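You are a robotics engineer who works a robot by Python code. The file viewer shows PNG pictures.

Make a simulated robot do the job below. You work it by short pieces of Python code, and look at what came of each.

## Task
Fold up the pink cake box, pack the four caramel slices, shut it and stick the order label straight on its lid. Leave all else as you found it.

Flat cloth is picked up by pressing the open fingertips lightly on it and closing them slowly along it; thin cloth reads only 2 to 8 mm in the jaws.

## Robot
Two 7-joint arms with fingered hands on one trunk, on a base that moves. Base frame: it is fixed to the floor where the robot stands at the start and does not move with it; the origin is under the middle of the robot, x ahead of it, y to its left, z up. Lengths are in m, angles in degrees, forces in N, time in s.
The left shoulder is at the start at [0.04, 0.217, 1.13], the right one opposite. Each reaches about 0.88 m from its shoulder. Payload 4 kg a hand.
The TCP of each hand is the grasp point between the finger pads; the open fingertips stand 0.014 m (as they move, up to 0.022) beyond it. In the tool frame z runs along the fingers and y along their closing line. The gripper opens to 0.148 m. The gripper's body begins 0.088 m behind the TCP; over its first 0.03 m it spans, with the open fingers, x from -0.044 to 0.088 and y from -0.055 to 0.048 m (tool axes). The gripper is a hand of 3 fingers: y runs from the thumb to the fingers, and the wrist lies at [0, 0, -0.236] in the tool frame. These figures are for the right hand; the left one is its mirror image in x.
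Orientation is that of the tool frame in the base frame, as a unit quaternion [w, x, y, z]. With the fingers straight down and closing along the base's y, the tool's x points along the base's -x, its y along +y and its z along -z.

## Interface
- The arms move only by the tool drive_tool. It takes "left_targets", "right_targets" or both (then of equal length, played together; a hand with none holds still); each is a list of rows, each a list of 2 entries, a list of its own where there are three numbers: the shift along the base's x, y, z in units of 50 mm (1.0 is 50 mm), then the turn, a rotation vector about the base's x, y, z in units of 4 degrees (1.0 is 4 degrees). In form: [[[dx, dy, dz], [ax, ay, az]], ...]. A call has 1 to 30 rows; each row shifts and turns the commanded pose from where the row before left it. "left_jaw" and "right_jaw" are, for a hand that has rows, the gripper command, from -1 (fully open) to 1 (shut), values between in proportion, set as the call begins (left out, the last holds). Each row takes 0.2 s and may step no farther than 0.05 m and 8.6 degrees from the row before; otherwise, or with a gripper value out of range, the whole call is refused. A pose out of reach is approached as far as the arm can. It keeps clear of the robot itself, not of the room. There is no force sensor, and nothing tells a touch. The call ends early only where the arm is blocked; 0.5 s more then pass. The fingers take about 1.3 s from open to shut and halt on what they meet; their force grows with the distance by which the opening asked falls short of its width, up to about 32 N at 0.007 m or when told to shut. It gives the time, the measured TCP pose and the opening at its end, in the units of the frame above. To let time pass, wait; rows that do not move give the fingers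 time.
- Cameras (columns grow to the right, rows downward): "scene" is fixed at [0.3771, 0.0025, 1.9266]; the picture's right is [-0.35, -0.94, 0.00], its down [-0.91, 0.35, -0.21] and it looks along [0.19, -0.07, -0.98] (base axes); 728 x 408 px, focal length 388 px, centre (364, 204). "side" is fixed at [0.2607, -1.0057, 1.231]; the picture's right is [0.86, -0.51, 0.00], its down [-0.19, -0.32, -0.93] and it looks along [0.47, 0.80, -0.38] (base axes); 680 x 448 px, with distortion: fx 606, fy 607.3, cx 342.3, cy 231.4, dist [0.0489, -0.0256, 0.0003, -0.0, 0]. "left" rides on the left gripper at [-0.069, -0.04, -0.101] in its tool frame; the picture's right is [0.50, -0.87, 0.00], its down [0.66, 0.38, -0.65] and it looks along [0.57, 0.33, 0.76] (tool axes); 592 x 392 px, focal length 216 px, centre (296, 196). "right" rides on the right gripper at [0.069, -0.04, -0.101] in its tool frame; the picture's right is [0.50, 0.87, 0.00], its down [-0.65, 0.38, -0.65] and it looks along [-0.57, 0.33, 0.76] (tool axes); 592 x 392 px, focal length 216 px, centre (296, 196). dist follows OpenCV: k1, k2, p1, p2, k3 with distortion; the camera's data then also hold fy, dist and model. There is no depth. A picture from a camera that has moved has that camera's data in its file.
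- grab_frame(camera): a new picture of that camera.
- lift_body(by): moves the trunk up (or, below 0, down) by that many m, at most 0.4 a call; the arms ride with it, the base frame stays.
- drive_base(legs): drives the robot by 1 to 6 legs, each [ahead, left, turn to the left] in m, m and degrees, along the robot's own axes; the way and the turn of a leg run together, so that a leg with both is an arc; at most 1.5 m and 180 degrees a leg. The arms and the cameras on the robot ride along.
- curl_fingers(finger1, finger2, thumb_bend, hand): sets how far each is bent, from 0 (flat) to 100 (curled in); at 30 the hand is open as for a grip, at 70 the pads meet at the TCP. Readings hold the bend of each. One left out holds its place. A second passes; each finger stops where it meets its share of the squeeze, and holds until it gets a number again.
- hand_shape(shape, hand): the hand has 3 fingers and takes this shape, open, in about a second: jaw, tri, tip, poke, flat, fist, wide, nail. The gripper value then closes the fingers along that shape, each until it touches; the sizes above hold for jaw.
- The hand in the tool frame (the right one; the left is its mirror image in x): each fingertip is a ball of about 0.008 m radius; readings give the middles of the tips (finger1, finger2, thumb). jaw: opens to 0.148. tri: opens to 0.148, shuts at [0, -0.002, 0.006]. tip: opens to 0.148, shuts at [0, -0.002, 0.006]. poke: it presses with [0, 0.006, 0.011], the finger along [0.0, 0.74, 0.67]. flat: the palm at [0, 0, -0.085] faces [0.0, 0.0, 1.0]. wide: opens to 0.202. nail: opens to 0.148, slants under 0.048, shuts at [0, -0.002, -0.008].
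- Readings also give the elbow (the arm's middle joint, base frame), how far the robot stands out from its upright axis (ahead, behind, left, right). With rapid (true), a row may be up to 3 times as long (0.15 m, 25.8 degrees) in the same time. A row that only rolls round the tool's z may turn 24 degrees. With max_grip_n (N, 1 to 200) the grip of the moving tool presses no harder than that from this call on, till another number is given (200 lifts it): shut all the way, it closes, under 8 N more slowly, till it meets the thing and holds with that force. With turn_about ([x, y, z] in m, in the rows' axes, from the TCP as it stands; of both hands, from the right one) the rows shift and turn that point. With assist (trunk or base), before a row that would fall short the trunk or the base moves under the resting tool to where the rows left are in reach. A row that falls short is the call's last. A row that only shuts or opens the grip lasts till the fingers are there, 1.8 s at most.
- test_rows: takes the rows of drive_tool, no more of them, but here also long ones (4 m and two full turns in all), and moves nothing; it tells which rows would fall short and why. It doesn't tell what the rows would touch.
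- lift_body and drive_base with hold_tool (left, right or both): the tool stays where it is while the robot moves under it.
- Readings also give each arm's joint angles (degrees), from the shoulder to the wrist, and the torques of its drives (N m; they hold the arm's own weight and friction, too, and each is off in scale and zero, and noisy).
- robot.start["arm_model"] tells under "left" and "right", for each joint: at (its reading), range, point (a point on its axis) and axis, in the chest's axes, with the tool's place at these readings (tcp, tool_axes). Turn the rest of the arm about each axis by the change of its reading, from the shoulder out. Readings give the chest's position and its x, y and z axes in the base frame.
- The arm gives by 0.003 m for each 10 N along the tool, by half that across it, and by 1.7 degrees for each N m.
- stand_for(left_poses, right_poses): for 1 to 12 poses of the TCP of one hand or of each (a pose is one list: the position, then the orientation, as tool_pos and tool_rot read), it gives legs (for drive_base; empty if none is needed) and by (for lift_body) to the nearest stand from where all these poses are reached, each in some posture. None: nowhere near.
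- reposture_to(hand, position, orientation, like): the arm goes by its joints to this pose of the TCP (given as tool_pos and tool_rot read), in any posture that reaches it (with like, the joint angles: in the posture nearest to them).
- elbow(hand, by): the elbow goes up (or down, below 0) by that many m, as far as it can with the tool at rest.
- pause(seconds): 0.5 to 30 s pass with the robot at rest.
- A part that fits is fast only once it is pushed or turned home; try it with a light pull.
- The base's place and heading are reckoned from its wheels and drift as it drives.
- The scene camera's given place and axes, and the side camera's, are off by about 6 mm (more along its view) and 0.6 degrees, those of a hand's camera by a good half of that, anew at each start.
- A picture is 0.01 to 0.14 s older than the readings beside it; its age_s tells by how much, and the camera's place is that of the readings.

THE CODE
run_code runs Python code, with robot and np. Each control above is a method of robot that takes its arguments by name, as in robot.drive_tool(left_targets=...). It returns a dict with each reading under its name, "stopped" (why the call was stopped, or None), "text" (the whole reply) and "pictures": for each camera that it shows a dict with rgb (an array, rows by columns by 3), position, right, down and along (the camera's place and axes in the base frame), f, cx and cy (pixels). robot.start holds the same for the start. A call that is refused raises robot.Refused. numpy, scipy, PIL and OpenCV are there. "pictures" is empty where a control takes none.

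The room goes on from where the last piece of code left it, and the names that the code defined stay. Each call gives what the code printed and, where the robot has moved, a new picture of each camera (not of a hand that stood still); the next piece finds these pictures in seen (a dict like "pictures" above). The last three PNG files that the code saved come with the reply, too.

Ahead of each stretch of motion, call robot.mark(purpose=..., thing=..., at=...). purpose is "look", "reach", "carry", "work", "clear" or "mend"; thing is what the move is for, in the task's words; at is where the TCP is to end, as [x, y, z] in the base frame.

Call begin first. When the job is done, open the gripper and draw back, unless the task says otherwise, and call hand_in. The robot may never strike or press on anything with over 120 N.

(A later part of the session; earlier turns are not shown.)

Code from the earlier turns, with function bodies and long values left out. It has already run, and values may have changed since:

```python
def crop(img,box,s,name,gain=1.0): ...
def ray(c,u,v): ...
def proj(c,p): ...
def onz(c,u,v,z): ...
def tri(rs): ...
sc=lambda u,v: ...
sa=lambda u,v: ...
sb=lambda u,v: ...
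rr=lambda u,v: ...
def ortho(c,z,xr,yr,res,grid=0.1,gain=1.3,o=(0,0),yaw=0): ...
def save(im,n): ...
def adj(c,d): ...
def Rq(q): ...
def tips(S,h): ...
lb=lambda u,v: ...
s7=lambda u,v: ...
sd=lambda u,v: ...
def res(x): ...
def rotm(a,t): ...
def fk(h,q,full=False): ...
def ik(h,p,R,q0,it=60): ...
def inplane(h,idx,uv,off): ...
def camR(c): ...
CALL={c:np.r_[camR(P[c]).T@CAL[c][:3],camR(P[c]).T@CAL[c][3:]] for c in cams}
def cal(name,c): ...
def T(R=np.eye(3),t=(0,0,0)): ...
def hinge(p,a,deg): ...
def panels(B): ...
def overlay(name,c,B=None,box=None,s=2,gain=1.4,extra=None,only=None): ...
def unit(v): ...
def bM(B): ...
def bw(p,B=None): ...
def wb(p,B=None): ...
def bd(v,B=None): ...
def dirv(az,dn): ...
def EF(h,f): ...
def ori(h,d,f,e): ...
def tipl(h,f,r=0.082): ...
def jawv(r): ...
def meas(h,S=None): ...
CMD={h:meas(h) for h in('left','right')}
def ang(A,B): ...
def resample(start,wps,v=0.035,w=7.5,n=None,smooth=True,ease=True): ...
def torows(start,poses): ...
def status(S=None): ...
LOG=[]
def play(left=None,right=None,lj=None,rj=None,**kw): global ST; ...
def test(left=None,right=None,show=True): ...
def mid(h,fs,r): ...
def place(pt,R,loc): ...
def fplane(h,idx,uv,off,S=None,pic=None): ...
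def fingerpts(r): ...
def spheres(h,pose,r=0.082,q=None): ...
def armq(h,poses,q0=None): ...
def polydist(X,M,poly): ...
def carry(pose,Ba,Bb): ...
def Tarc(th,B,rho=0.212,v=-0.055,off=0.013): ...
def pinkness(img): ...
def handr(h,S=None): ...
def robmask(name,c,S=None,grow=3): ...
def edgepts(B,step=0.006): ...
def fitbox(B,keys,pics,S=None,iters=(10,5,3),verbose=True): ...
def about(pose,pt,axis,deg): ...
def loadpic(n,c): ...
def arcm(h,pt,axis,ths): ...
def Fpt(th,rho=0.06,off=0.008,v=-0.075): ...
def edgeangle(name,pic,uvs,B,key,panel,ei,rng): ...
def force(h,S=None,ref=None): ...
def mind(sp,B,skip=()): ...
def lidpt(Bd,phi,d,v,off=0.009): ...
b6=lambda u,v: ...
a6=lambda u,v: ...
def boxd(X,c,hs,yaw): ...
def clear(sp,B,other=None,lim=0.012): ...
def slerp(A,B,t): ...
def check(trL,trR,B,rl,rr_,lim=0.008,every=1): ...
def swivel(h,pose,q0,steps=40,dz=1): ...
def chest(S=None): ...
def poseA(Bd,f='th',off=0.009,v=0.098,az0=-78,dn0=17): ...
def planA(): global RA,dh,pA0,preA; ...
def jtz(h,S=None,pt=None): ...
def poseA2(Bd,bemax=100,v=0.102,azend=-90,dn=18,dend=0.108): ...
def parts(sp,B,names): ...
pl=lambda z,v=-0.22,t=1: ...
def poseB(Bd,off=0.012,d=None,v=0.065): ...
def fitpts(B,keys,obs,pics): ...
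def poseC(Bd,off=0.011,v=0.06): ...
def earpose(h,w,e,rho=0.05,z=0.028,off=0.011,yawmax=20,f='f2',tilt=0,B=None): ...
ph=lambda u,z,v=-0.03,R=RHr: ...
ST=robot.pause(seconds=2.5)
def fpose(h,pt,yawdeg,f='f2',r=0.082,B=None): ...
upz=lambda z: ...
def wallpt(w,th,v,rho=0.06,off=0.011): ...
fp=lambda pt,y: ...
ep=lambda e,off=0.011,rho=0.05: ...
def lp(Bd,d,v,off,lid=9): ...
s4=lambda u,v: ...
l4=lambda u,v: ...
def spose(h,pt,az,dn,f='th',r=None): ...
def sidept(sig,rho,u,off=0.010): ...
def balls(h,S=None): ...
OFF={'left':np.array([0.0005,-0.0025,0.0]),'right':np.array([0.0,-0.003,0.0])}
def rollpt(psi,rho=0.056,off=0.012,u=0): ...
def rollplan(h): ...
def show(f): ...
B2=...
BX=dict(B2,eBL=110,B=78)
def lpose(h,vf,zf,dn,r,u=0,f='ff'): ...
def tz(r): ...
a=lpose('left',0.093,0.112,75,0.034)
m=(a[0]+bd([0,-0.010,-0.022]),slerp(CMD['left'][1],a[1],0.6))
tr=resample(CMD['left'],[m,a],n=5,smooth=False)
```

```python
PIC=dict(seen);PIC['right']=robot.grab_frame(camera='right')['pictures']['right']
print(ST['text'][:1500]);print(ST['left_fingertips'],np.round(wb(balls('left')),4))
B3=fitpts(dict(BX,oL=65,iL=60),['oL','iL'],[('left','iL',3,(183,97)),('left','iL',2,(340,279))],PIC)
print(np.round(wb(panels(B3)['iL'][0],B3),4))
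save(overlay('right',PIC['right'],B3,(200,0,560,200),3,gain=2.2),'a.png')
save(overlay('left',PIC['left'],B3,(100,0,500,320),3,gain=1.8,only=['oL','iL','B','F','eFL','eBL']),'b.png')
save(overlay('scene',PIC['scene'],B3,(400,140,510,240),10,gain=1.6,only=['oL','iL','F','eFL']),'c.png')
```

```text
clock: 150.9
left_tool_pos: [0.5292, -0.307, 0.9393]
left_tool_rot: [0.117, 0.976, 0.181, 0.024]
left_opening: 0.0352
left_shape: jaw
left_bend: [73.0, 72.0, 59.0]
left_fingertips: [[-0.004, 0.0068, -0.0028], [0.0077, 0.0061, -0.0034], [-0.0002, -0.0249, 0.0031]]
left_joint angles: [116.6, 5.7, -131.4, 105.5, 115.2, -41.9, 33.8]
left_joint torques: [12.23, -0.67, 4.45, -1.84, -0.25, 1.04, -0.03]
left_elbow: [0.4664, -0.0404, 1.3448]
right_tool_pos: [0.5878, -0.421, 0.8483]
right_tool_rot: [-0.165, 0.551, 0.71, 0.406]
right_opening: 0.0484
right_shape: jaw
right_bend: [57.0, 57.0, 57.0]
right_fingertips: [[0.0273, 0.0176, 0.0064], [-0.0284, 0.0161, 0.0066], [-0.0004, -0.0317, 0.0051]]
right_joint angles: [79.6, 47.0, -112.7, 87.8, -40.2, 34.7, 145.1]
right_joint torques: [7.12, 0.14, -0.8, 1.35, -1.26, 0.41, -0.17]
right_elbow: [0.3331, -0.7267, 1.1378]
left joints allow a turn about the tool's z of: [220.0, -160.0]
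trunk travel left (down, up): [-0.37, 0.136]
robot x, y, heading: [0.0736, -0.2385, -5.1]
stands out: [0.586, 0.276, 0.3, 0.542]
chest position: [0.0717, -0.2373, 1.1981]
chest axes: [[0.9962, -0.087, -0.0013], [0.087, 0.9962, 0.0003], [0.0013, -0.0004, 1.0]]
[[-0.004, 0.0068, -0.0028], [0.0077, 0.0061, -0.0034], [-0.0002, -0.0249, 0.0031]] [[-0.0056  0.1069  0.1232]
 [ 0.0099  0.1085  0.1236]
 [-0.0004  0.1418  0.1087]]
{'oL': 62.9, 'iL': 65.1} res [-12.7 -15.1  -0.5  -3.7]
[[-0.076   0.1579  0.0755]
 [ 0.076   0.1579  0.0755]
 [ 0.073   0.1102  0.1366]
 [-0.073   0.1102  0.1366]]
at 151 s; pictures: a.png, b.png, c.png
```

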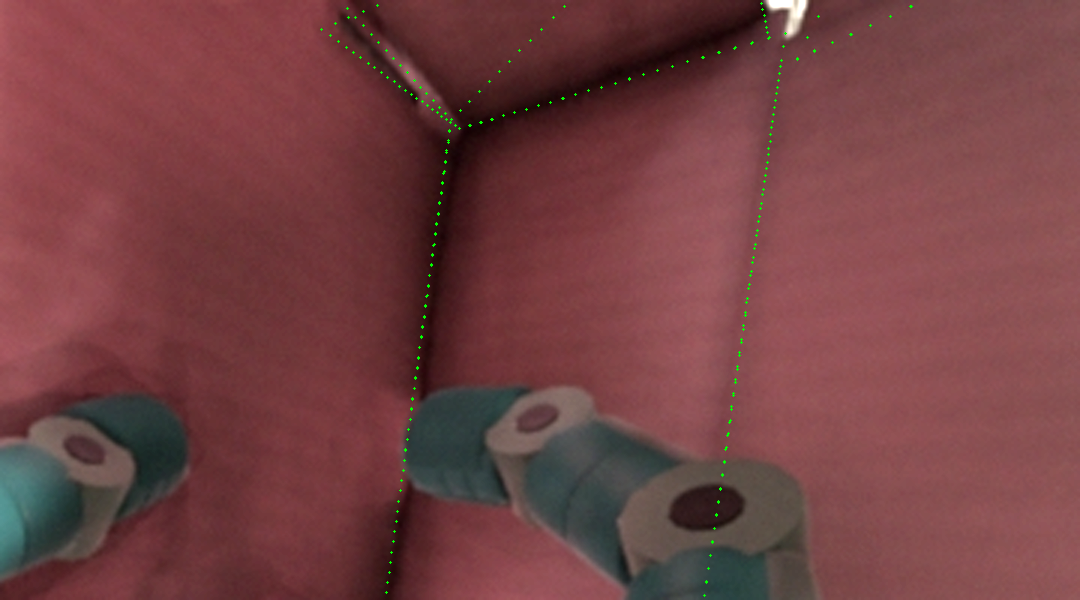

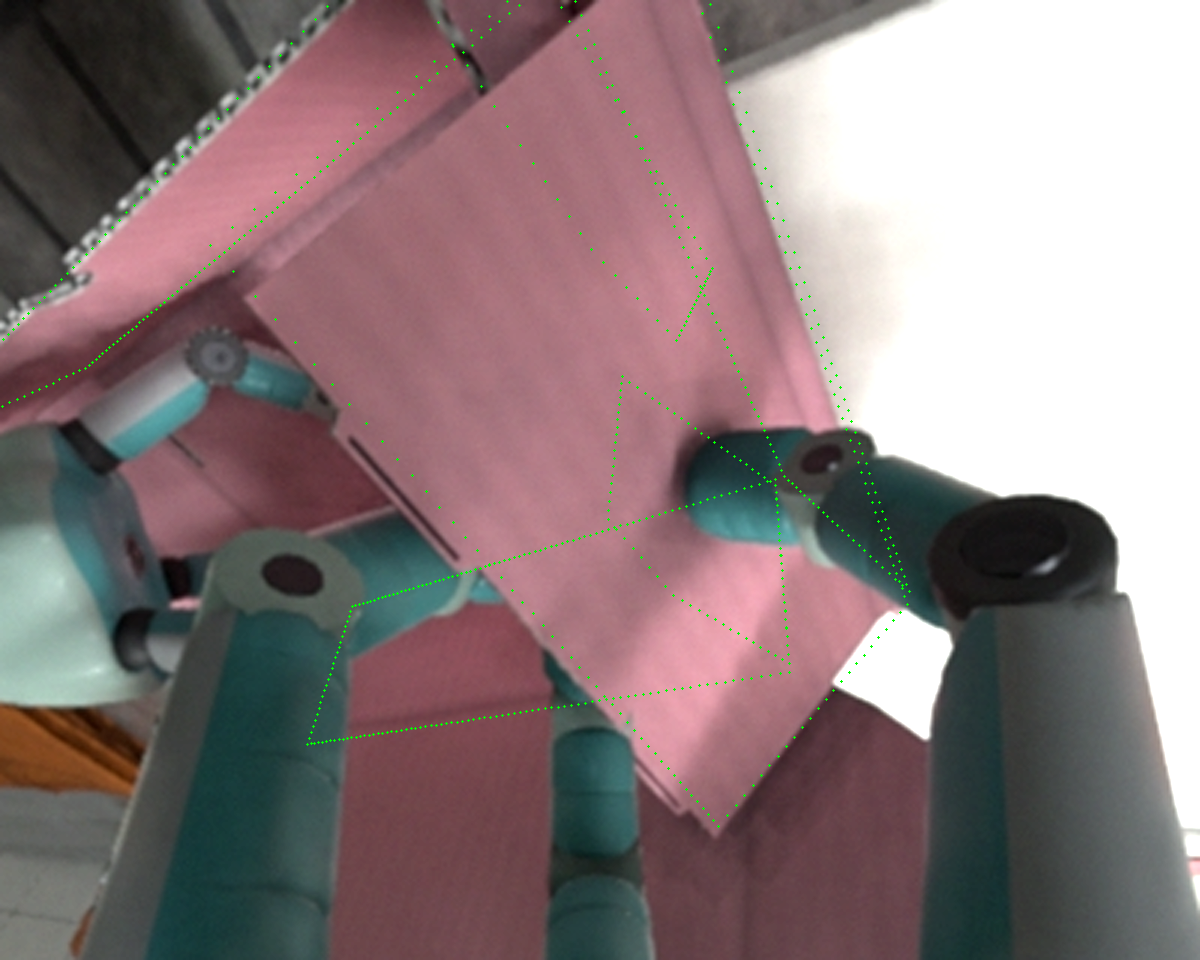

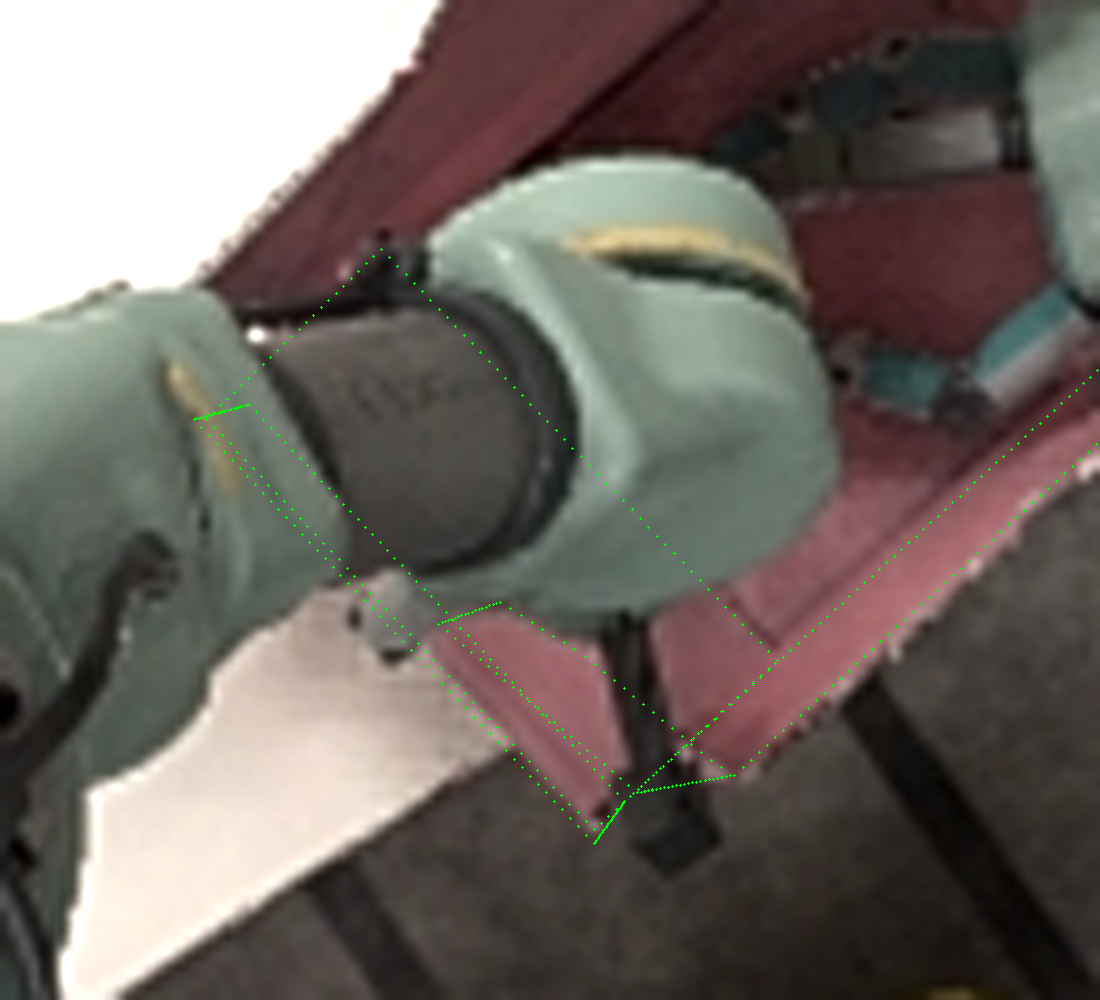

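```python
BX=dict(BX,eBL=95,oL=62,iL=62)
rS2=0.042
W1=lpose('left',0.096,0.135,70,rS2,u=-0.002);W1b=lpose('left',0.104,0.160,62,rS2,u=-0.002);W2_=lpose('left',0.148,0.163,45,rS2,u=-0.002)
tr=[CMD['left']]+resample(CMD['left'],[W1,W1b,W2_],v=0.02,w=6.5)
check(tr,None,dict(BX,oL=57,iL=60),rS2,0.033,lim=0.006)
```

```text
0 L {'iL': 'th2 -10'} R {}
1 L {'iL': 'th2 -8'} R {}
2 L {'iL': 'th2 0'} R {}
N 7 ik 0.0002 0.0 [ 105.   36. -123.  129.   51.  -33.   66.] [  79.   46. -112.   86.  -40.   36.  144.]
at 151 s; pictures: none, as the robot has not moved
```

```python
robot.mark(purpose='mend',thing='left inner side panel of the pink cake box',at=tr[-1][0].tolist())
play(left=tr,lj=jawv(rS2));status()
PIC=dict(seen)
save(overlay('left',PIC['left'],dict(BX,oL=57,iL=60),None,2,gain=1.5,only=['oL','iL','B','F','eFL','eBL']),'b.png')
```

```text
t 154.0 stopped: None
left pos [ 0.5088 -0.2604  0.9714] err mm [-1.  -0.3 -0.6] deg 0.5 open 0.0679 bend [52.0, 52.0, 51.0] 
   q [101.4, 38.7, -117.9, 130.7, 56.4, -37.6, 61.6] tq [15.5, -1.16, 6.5, 1.02, -0.09, -0.03, 0.08] 
   tips(box) [[-0.0384, 0.1477, 0.1613], [0.0339, 0.1482, 0.1598], [-0.0031, 0.1922, 0.1177]]
right pos [ 0.588  -0.4206  0.8481] err mm [ 1.7  1.9 10.4] deg 0.2 open 0.0506 bend [57.0, 57.0, 56.0] 
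   q [79.4, 46.9, -112.6, 87.7, -40.1, 34.9, 144.8] tq [6.9, 0.8, -1.33, 0.85, -1.42, -0.18, -0.09] 
   tips(box) [[0.0304, 0.0078, 0.0498], [0.0342, -0.0321, 0.011], [-0.0111, -0.0002, 0.0122]]
at 154 s; pictures: scene, left, side, b.png
```

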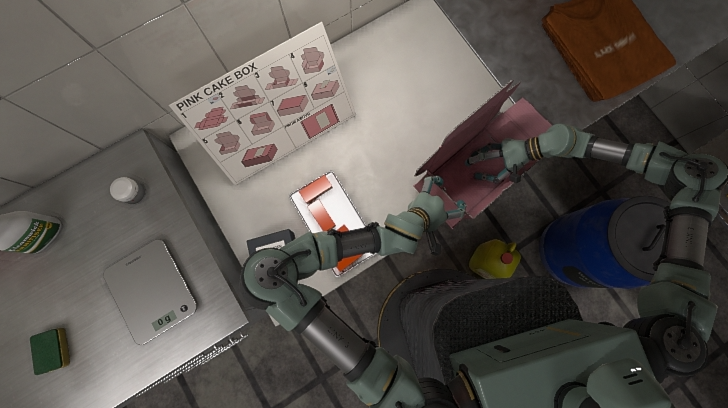

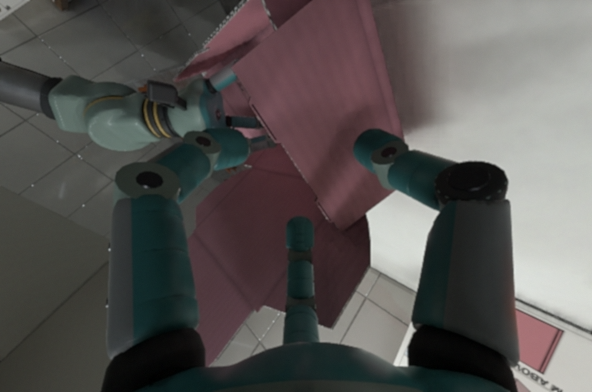

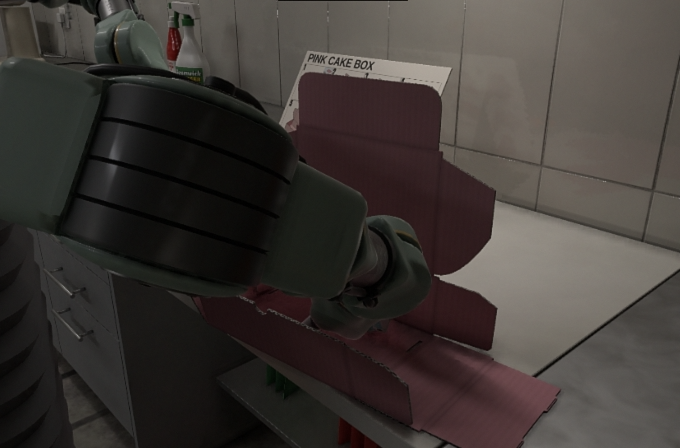

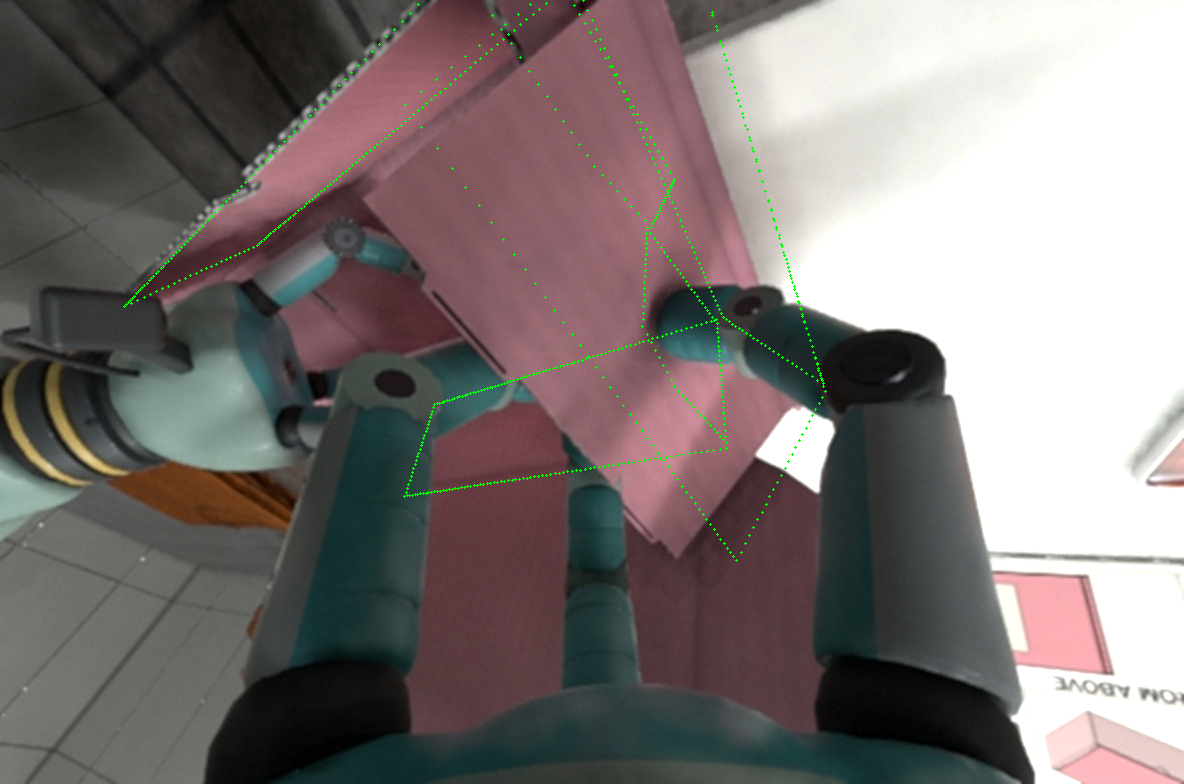

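```python
PIC=dict(seen)
B3=fitpts(dict(BX,oL=60,iL=62),['oL','iL'],[('left','iL',2,(344,230)),('left','iL',(2,3),(298,170)),('left','oL',(2,3),(399,120)),('left','oL',(2,3),(379,35))],PIC)
print(np.round(wb(panels(B3)['iL'][0],B3),4))
save(overlay('left',PIC['left'],B3,(120,0,460,300),3,gain=1.7,only=['oL','iL','B','F','eFL','eBL']),'b.png')
save(overlay('scene',PIC['scene'],B3,(400,140,510,240),10,gain=1.6,only=['oL','iL','F','eFL']),'c.png')
```

```text
{'oL': 46.1, 'iL': 63.3} res [-2.3  1.5  2.2  1.2 -1.1]
[[-0.076   0.1784  0.0623]
 [ 0.076   0.1784  0.0623]
 [ 0.073   0.1525  0.1354]
 [-0.073   0.1525  0.1354]]
at 154 s; pictures: b.png, c.png
```

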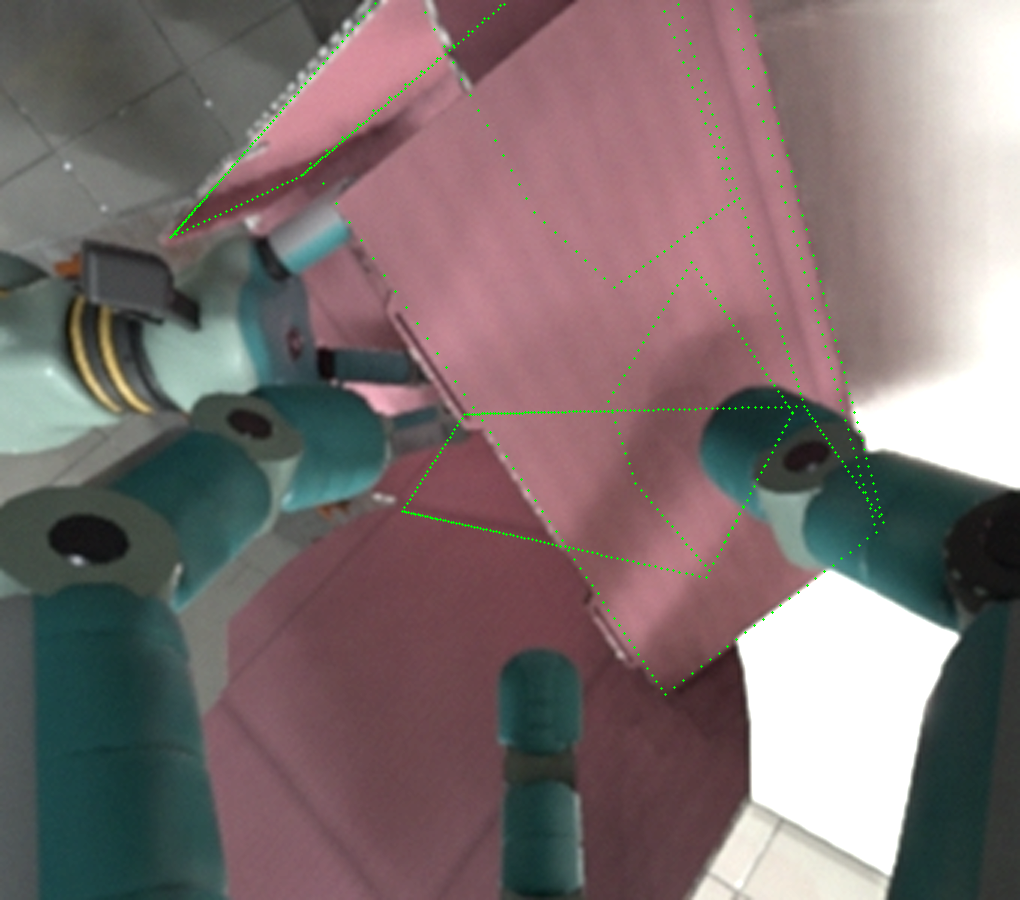

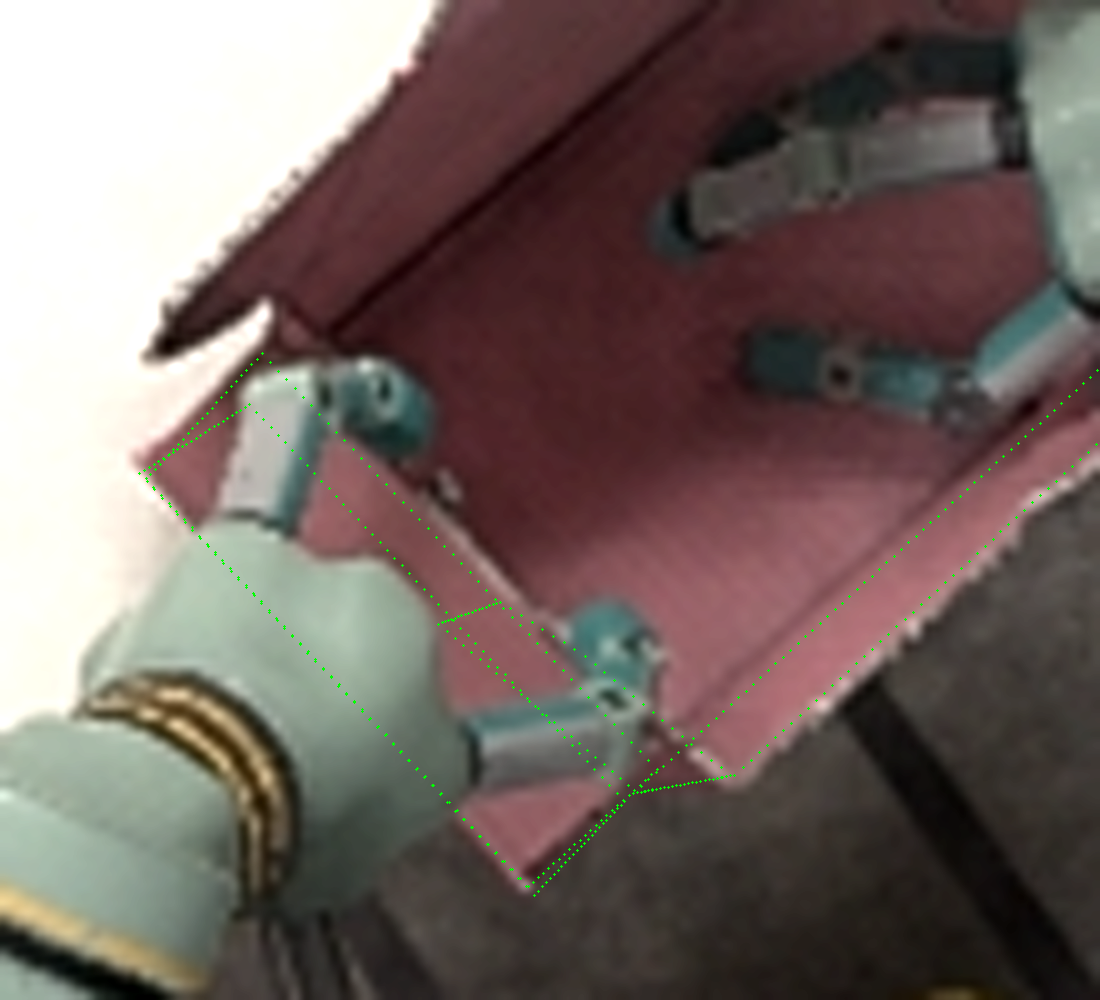

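```python
BX=B3
tp=lambda v,z,dn,h='left',r=rS2,u=0:lpose(h,v,z,dn,r,u=u,f='th')
WP=[tp(0.207,0.095,35),tp(0.208,0.060,29),tp(0.196,0.040,27),tp(0.165,0.040,28),tp(0.141,0.050,34),tp(0.1315,0.055,45),tp(0.1315,0.055,65),tp(0.1315,0.054,88)]
tr=resample(CMD['left'],WP,v=0.02,w=7)
for p,R in tr: print(np.round(wb(p+R@[0,-0.045,0.007])[1:],3),np.round(wb(p+R@[0,0.0225,0.007])[1:],3),end=' | ')
print()
check(tr[:6],None,BX,rS2,0.033,lim=0.006)
check(tr[6:],None,dict(BX,oL=92,iL=170),rS2,0.033,lim=0.006) 
```

```text
[0.199 0.106] [0.154 0.157] | [0.203 0.091] [0.164 0.146] | [0.204 0.072] [0.169 0.13 ] | [0.198 0.054] [0.166 0.113] | [0.185 0.043] [0.154 0.103] | [0.168 0.041] [0.136 0.101] | [0.151 0.045] [0.116 0.103] | [0.138 0.05 ] [0.099 0.104] | [0.132 0.053] [0.086 0.103] | [0.13  0.054] [0.078 0.098] | [0.129 0.055] [0.073 0.091] | [0.129 0.055] [0.069 0.084] | [0.13  0.054] [0.066 0.077] | [0.13  0.054] [0.064 0.068] | [0.13  0.055] [0.062 0.061] | [0.129 0.054] [0.062 0.056] | 
1 L {'iL': 'f12 2'} R {}
2 L {'iL': 'f12 0'} R {}
3 L {'iL': 'f12 -8'} R {}
4 L {'oL': 'th2 0', 'iL': 'f12 -11'} R {}
5 L {'oL': 'th2 -11', 'iL': 'f11 -8'} R {}
N 6 ik 0.0001 0.0003 [  68.   45. -102.  123.   21.  -26.   61.] [  79.   46. -112.   86.  -40.   36.  144.]
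1 L {'eFL': 'th2 1', 'oL': 'th2 3'} R {}
2 L {'eFL': 'th2 1', 'oL': 'th2 -4'} R {}
3 L {'eFL': 'th2 1', 'oL': 'th2 -6'} R {}
4 L {'eFL': 'th2 1', 'oL': 'th2 -7'} R {}
5 L {'eFL': 'th2 1', 'oL': 'th2 -7'} R {}
6 L {'eFL': 'th2 1', 'oL': 'th2 -6'} R {}
7 L {'eFL': 'th2 1', 'oL': 'th2 -6'} R {}
8 L {'eFL': 'th2 2', 'oL': 'th2 -6'} R {}
9 L {'eFL': 'th2 2', 'oL': 'th2 -7'} R {}
N 10 ik 0.0003 0.0003 [ 107.   -6. -132.   85.  131.  -56.   26.] [  79.   46. -112.   86.  -40.   36.  144.]
at 154 s; pictures: none, as the robot has not moved
```

```python
WP=[tp(0.209,0.095,35),tp(0.211,0.060,29),tp(0.198,0.039,27),tp(0.165,0.039,28),tp(0.143,0.049,34),tp(0.1335,0.054,45),tp(0.1335,0.054,65),tp(0.1335,0.054,88)]
tr=resample(CMD['left'],WP,v=0.02,w=7)
robot.mark(purpose='work',thing='left side wall and inner panel of the pink cake box',at=tr[-1][0].tolist())
play(left=tr);status()
def look(*cams):
    global PIC
    PIC={c:robot.grab_frame(camera=c)['pictures'][c] for c in (cams or ('scene','side','left','right'))}
look('right');save(overlay('right',PIC['right'],None,(150,0,592,250),3,gain=2.2),'a.png')
```

```text
t 157.9 stopped: None
left pos [ 0.5408 -0.3364  0.9053] err mm [ 0.6 -2.2 22.7] deg 1.7 open 0.0705 bend [53.0, 54.0, 51.0] 
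   q [106.8, -1.8, -126.1, 88.1, 126.9, -61.3, 31.0] tq [-0.02, -3.41, -4.99, 2.81, -0.09, -0.21, 0.0] 
   tips(box) [[-0.0383, 0.0672, 0.0831], [0.0362, 0.0678, 0.0835], [0.0003, 0.1271, 0.0769]]
right pos [ 0.5873 -0.4205  0.8483] err mm [ 1.   2.  10.6] deg 0.2 open 0.0499 bend [57.0, 56.0, 57.0] 
   q [79.0, 46.6, -112.3, 87.0, -40.0, 35.0, 144.5] tq [7.59, 0.87, -1.44, 1.11, -1.31, 0.47, -0.14] 
   tips(box) [[0.0298, 0.0081, 0.05], [0.0342, -0.0335, 0.0112], [-0.0117, 0.0002, 0.0123]]
at 158 s; pictures: scene, left, side, a.png
```

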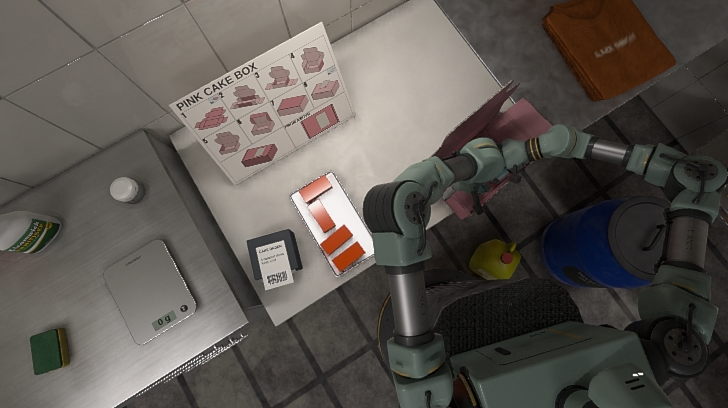

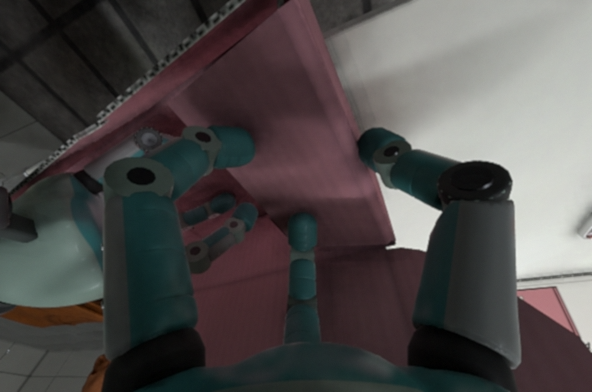

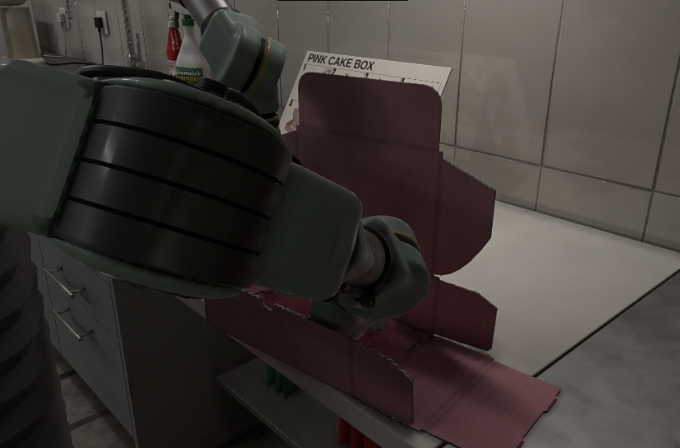

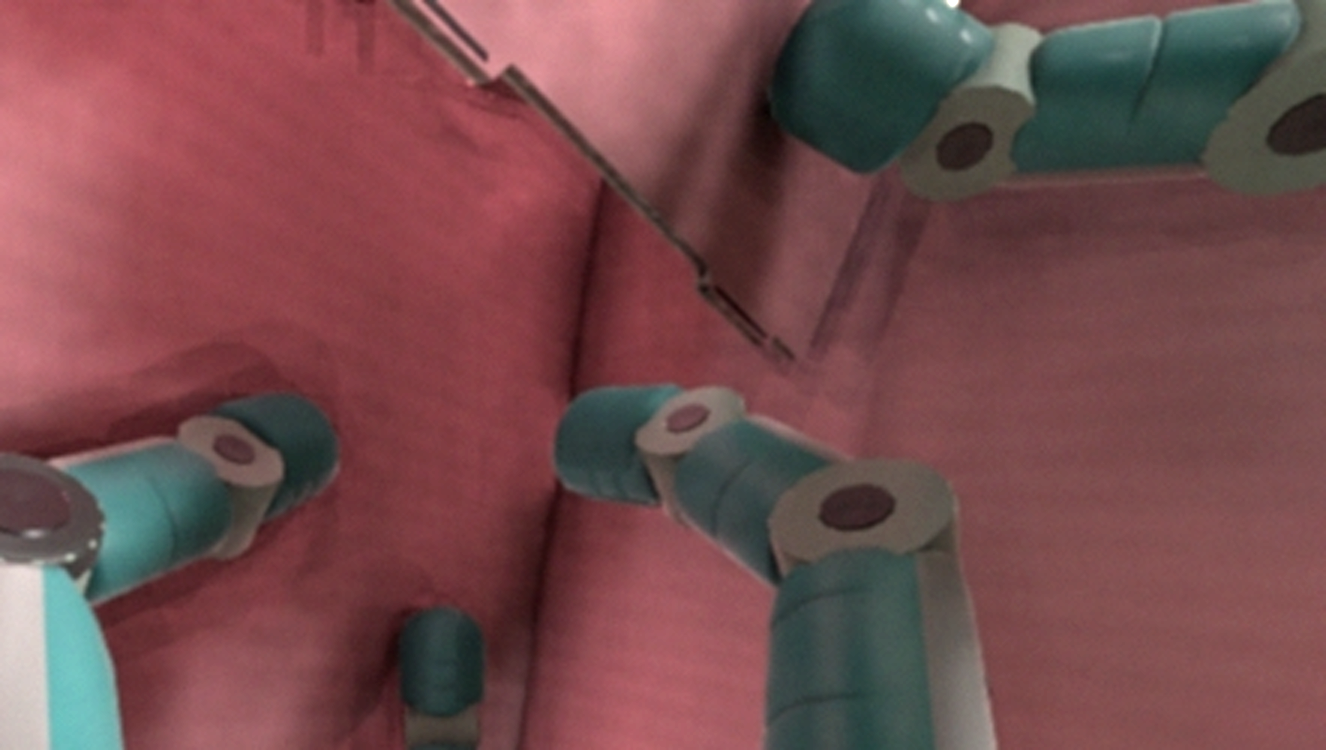

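```python
look()
B4=fitbox(dict(BX,oL=93,iL=100,F=88,B=88,lid=6,eFR=0,eBR=-2),['x','y','yaw','F','B','lid','eBR'],{'side':PIC['side'],'scene':PIC['scene']},ST)
B4=fitpts(B4,['oL','iL'],[('right','iL',(2,3),(150+510/3,68/3)),('right','iL',(2,3),(150+700/3,272/3)),('left','oL',2,(394,245)),('left','oL',(2,3),(335,73))],PIC)
print(np.round(wb(panels(B4)['iL'][0],B4),4),np.round(wb(balls('left'),B4),4))
save(overlay('left',PIC['left'],B4,(120,0,460,300),3,gain=1.9,only=['oL','iL','B','F']),'b.png')
save(overlay('left',PIC['left'],None,(120,0,460,300),3,gain=2.2),'c.png')
save(overlay('side',PIC['side'],B4,(180,60,600,448),3),'a.png')
```

```text
{'x': (0.5699, 0.0003), 'y': (-0.4151, 0.0003), 'yaw': (20.9, 0.1), 'F': (88.2, 0.7), 'B': (75.1, 0.8), 'lid': (17.9, 1.1), 'eBR': (-1.6, 1.4)} [192, 146] med 0.51
{'oL': 89.2, 'iL': 102.5} res [ -1.6   2.4   4.3 -11.3  -4.1]
[[-0.076   0.1191  0.0814]
 [ 0.076   0.1191  0.0814]
 [ 0.073   0.0432  0.0657]
 [-0.073   0.0432  0.0657]] [[-0.0404  0.0659  0.0822]
 [ 0.0396  0.0664  0.0826]
 [ 0.001   0.1299  0.0757]]
at 158 s; pictures: b.png, c.png, a.png
```

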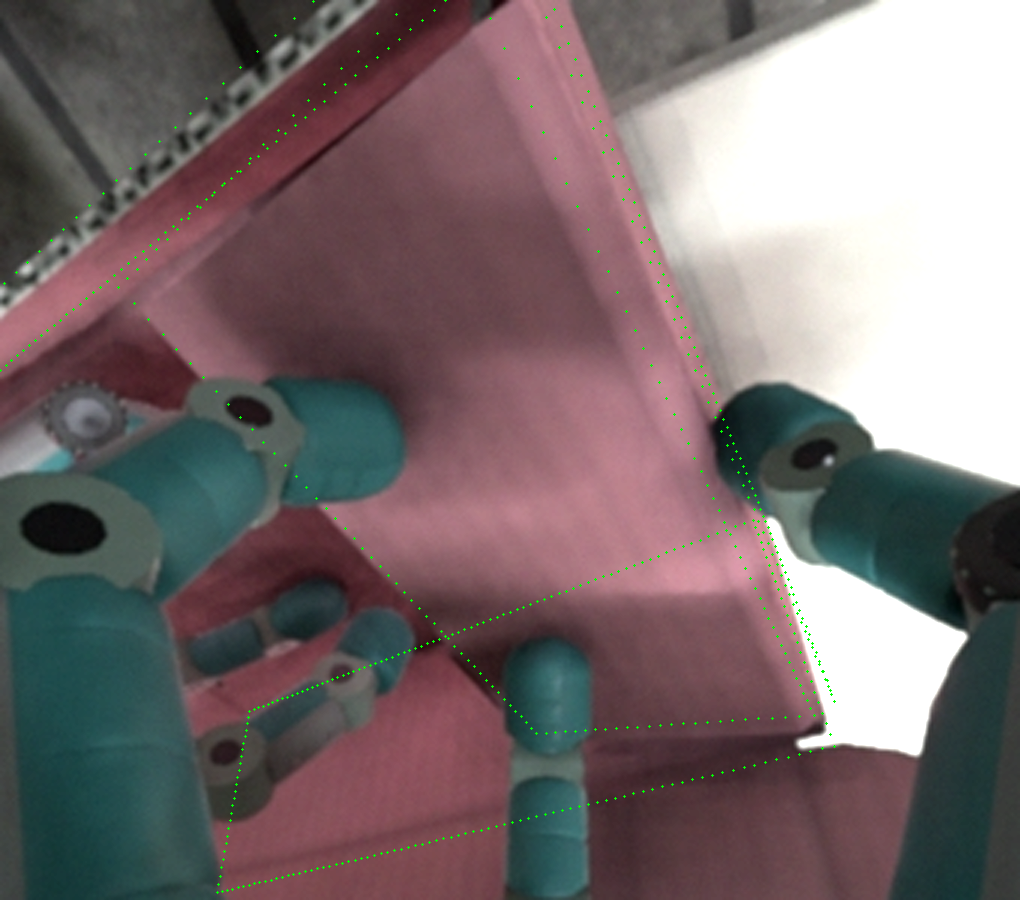

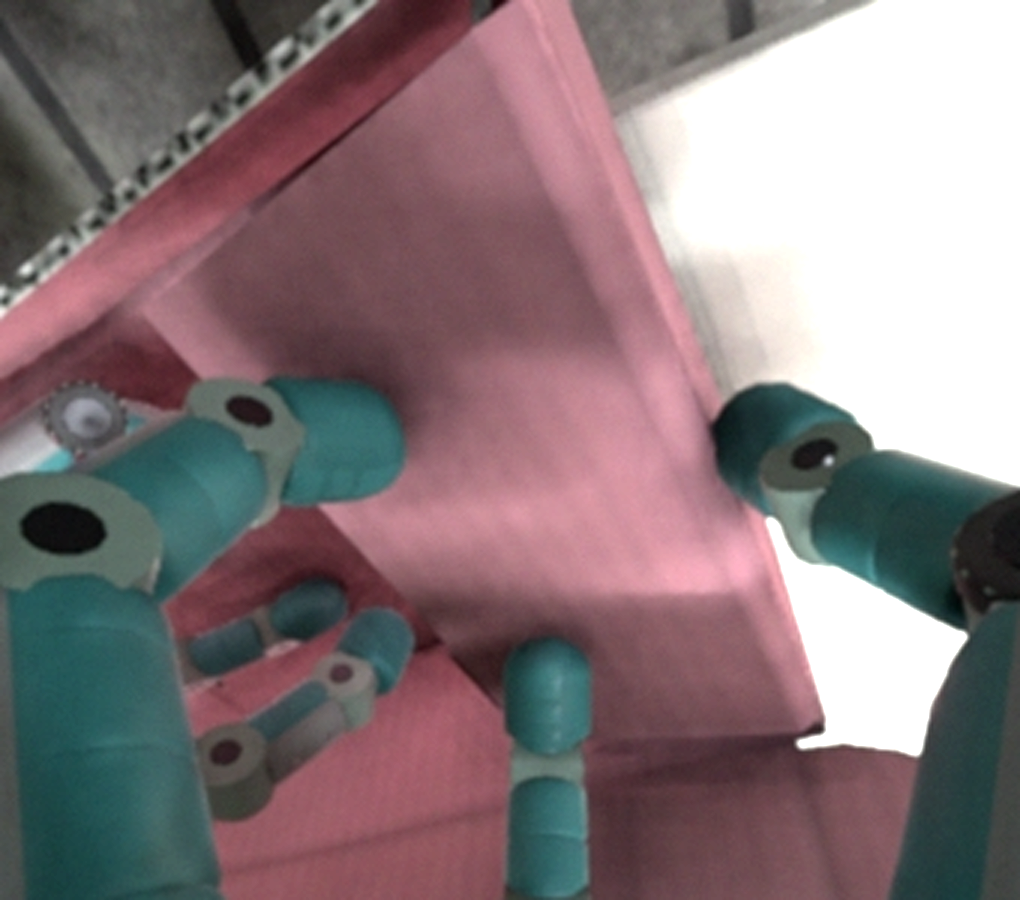

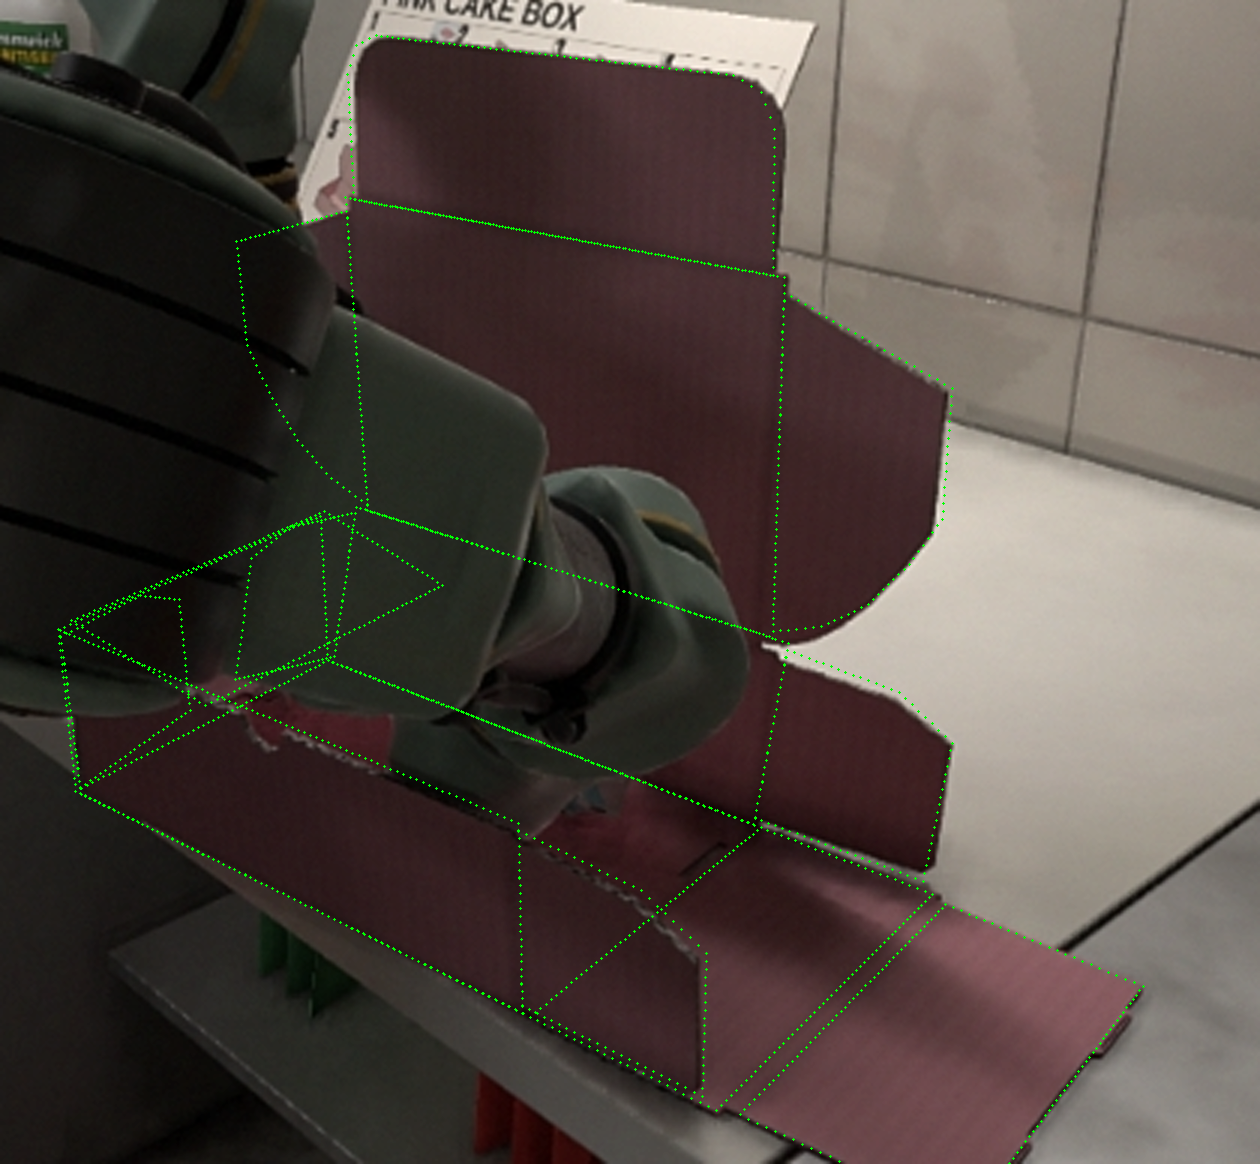

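```python
BX=B4
def rb(cam,u,v,B=None):
    o,d=ray(cal(cam,PIC[cam]),u,v);return wb(o,B),bM(B or BX)[0].T@d
def hit(cam,uv,k,val):
    o,d=rb(cam,*uv);return np.round(o+d*(val-o[k])/d[k],4).tolist()
print(rb('left',0,0)[0])
for n,uv in (('outer top back corner',(120+825/3,727/3)),('slit end',(120+798/3,743/3)),('lid crease',(120+300/3,852/3)),('lid crease',(120+590/3,795/3)),('outer edge',(120+567/3,5/3)),('outer edge',(120+700/3,365/3)),('fold2',(120+490/3,60/3)),('fold1',(120+545/3,30/3)),('panel front edge',(120+470/3,33/3)),('front wall top in',(120+370/3,5/3)),('front wall top in',(120+60/3,285/3))):
    print(n,[hit('left',uv,2,z) for z in (0.076,0.082)])
print('right cam',rb('right',0,0)[0])
for uv in ((150+510/3,68/3),(150+700/3,272/3),(150+790/3,358/3),(150+815/3,350/3)):
    print([hit('right',uv,2,z) for z in (0.06,0.066,0.072)])
save(overlay('left',PIC['left'],None,(230,0,340,70),10,gain=2.6),'c.png')
save(overlay('left',PIC['left'],None,(340,200,440,280),10,gain=2.0),'b.png')
save(overlay('scene',PIC['scene'],None,(425,160,505,230),13,gain=1.8),'a.png')
```

```text
[-0.067   0.1285  0.1792]
outer top back corner [[0.0902, 0.1198, 0.076], [0.081, 0.1203, 0.082]]
slit end [[0.0943, 0.1119, 0.076], [0.085, 0.1129, 0.082]]
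lid crease [[0.0865, -0.0623, 0.076], [0.0776, -0.0512, 0.082]]
lid crease [[0.0949, 0.0498, 0.076], [0.0855, 0.0544, 0.082]]
outer edge [[-0.0664, 0.1271, 0.076], [-0.0664, 0.1272, 0.082]]
outer edge [[-0.0171, 0.1254, 0.076], [-0.02, 0.1256, 0.082]]
fold2 [[-0.0667, 0.1165, 0.076], [-0.0667, 0.1172, 0.082]]
fold1 [[-0.0657, 0.1237, 0.076], [-0.0658, 0.124, 0.082]]
panel front edge [[-0.07, 0.1157, 0.076], [-0.0699, 0.1165, 0.082]]
front wall top in [[-0.0782, 0.1067, 0.076], [-0.0775, 0.108, 0.082]]
front wall top in [[-0.0773, 0.0429, 0.076], [-0.0767, 0.0479, 0.082]]
right cam [-0.0733 -0.0153  0.1206]
[[-0.0149, 0.05, 0.06], [-0.0207, 0.0436, 0.066], [-0.0265, 0.0371, 0.072]]
[[0.0413, 0.0476, 0.06], [0.03, 0.0414, 0.066], [0.0186, 0.0351, 0.072]]
[[0.0907, 0.0477, 0.06], [0.0745, 0.0414, 0.066], [0.0582, 0.0352, 0.072]]
[[0.1065, 0.0549, 0.06], [0.0886, 0.048, 0.066], [0.0708, 0.041, 0.072]]
at 158 s; pictures: c.png, b.png, a.png
```

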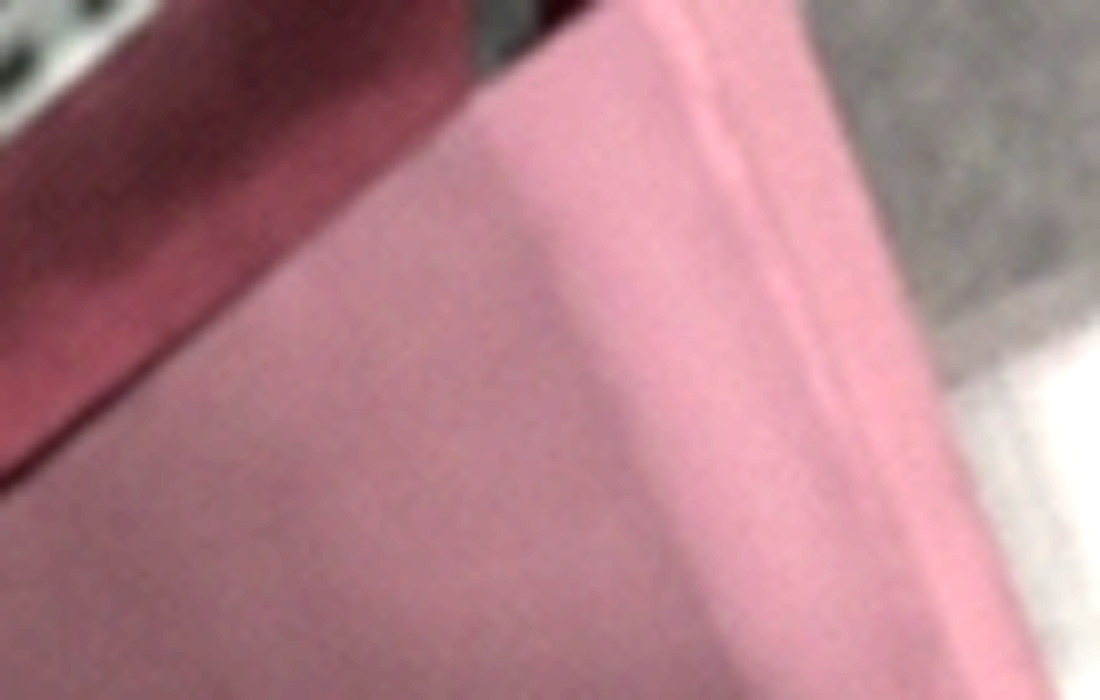

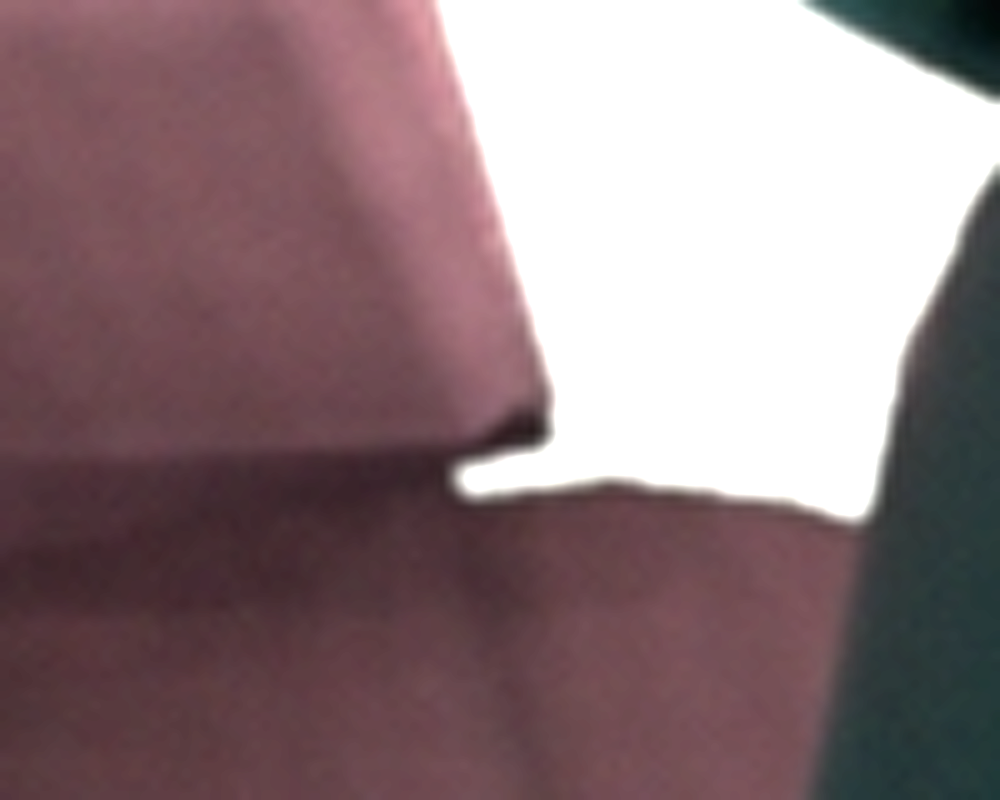

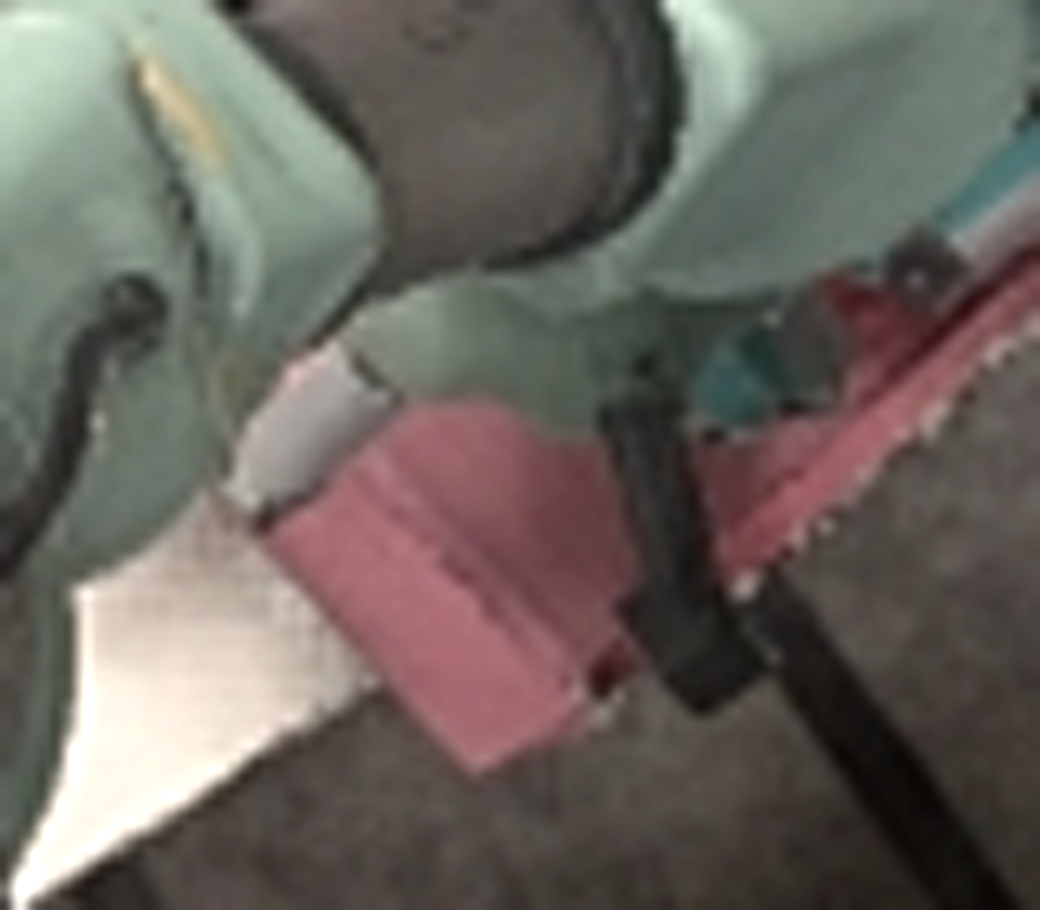

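```python
def ballring(cam,h,S=None,rad=0.0105):
    c=cal(cam,PIC[cam]);out=[]
    for b in balls(h,S):
        d=unit(b-c['position']);e1=unit(np.cross(d,[0,0,1.]));e2=np.cross(d,e1)
        out+=[b+rad*(np.cos(t)*e1+np.sin(t)*e2) for t in np.linspace(0,2*np.pi,12,endpoint=False)]
    return np.array(out)
save(overlay('left',PIC['left'],None,(180,90,440,280),5,gain=2.0,extra=ballring('left','left')),'b.png')
save(overlay('right',PIC['right'],None,(330,0,592,160),5,gain=2.0,extra=ballring('right','left')),'a.png')
print(CALL['left'],CALL['right'],ST['left_fingertips'])
print(np.round(wb(PIC['left']['position']),4), PIC['left'].get('age_s'))
```

```text
[-0.0017 -0.0011  0.0024 -0.0009 -0.0019 -0.0003] [-0.0014  0.0024  0.0007 -0.0008 -0.0007 -0.0008] [[-0.0386, 0.0166, 0.0031], [0.0359, 0.0161, 0.003], [0.0001, -0.0435, 0.0056]]
[-0.0668  0.1305  0.1817] 0.045
at 158 s; pictures: b.png, a.png
```

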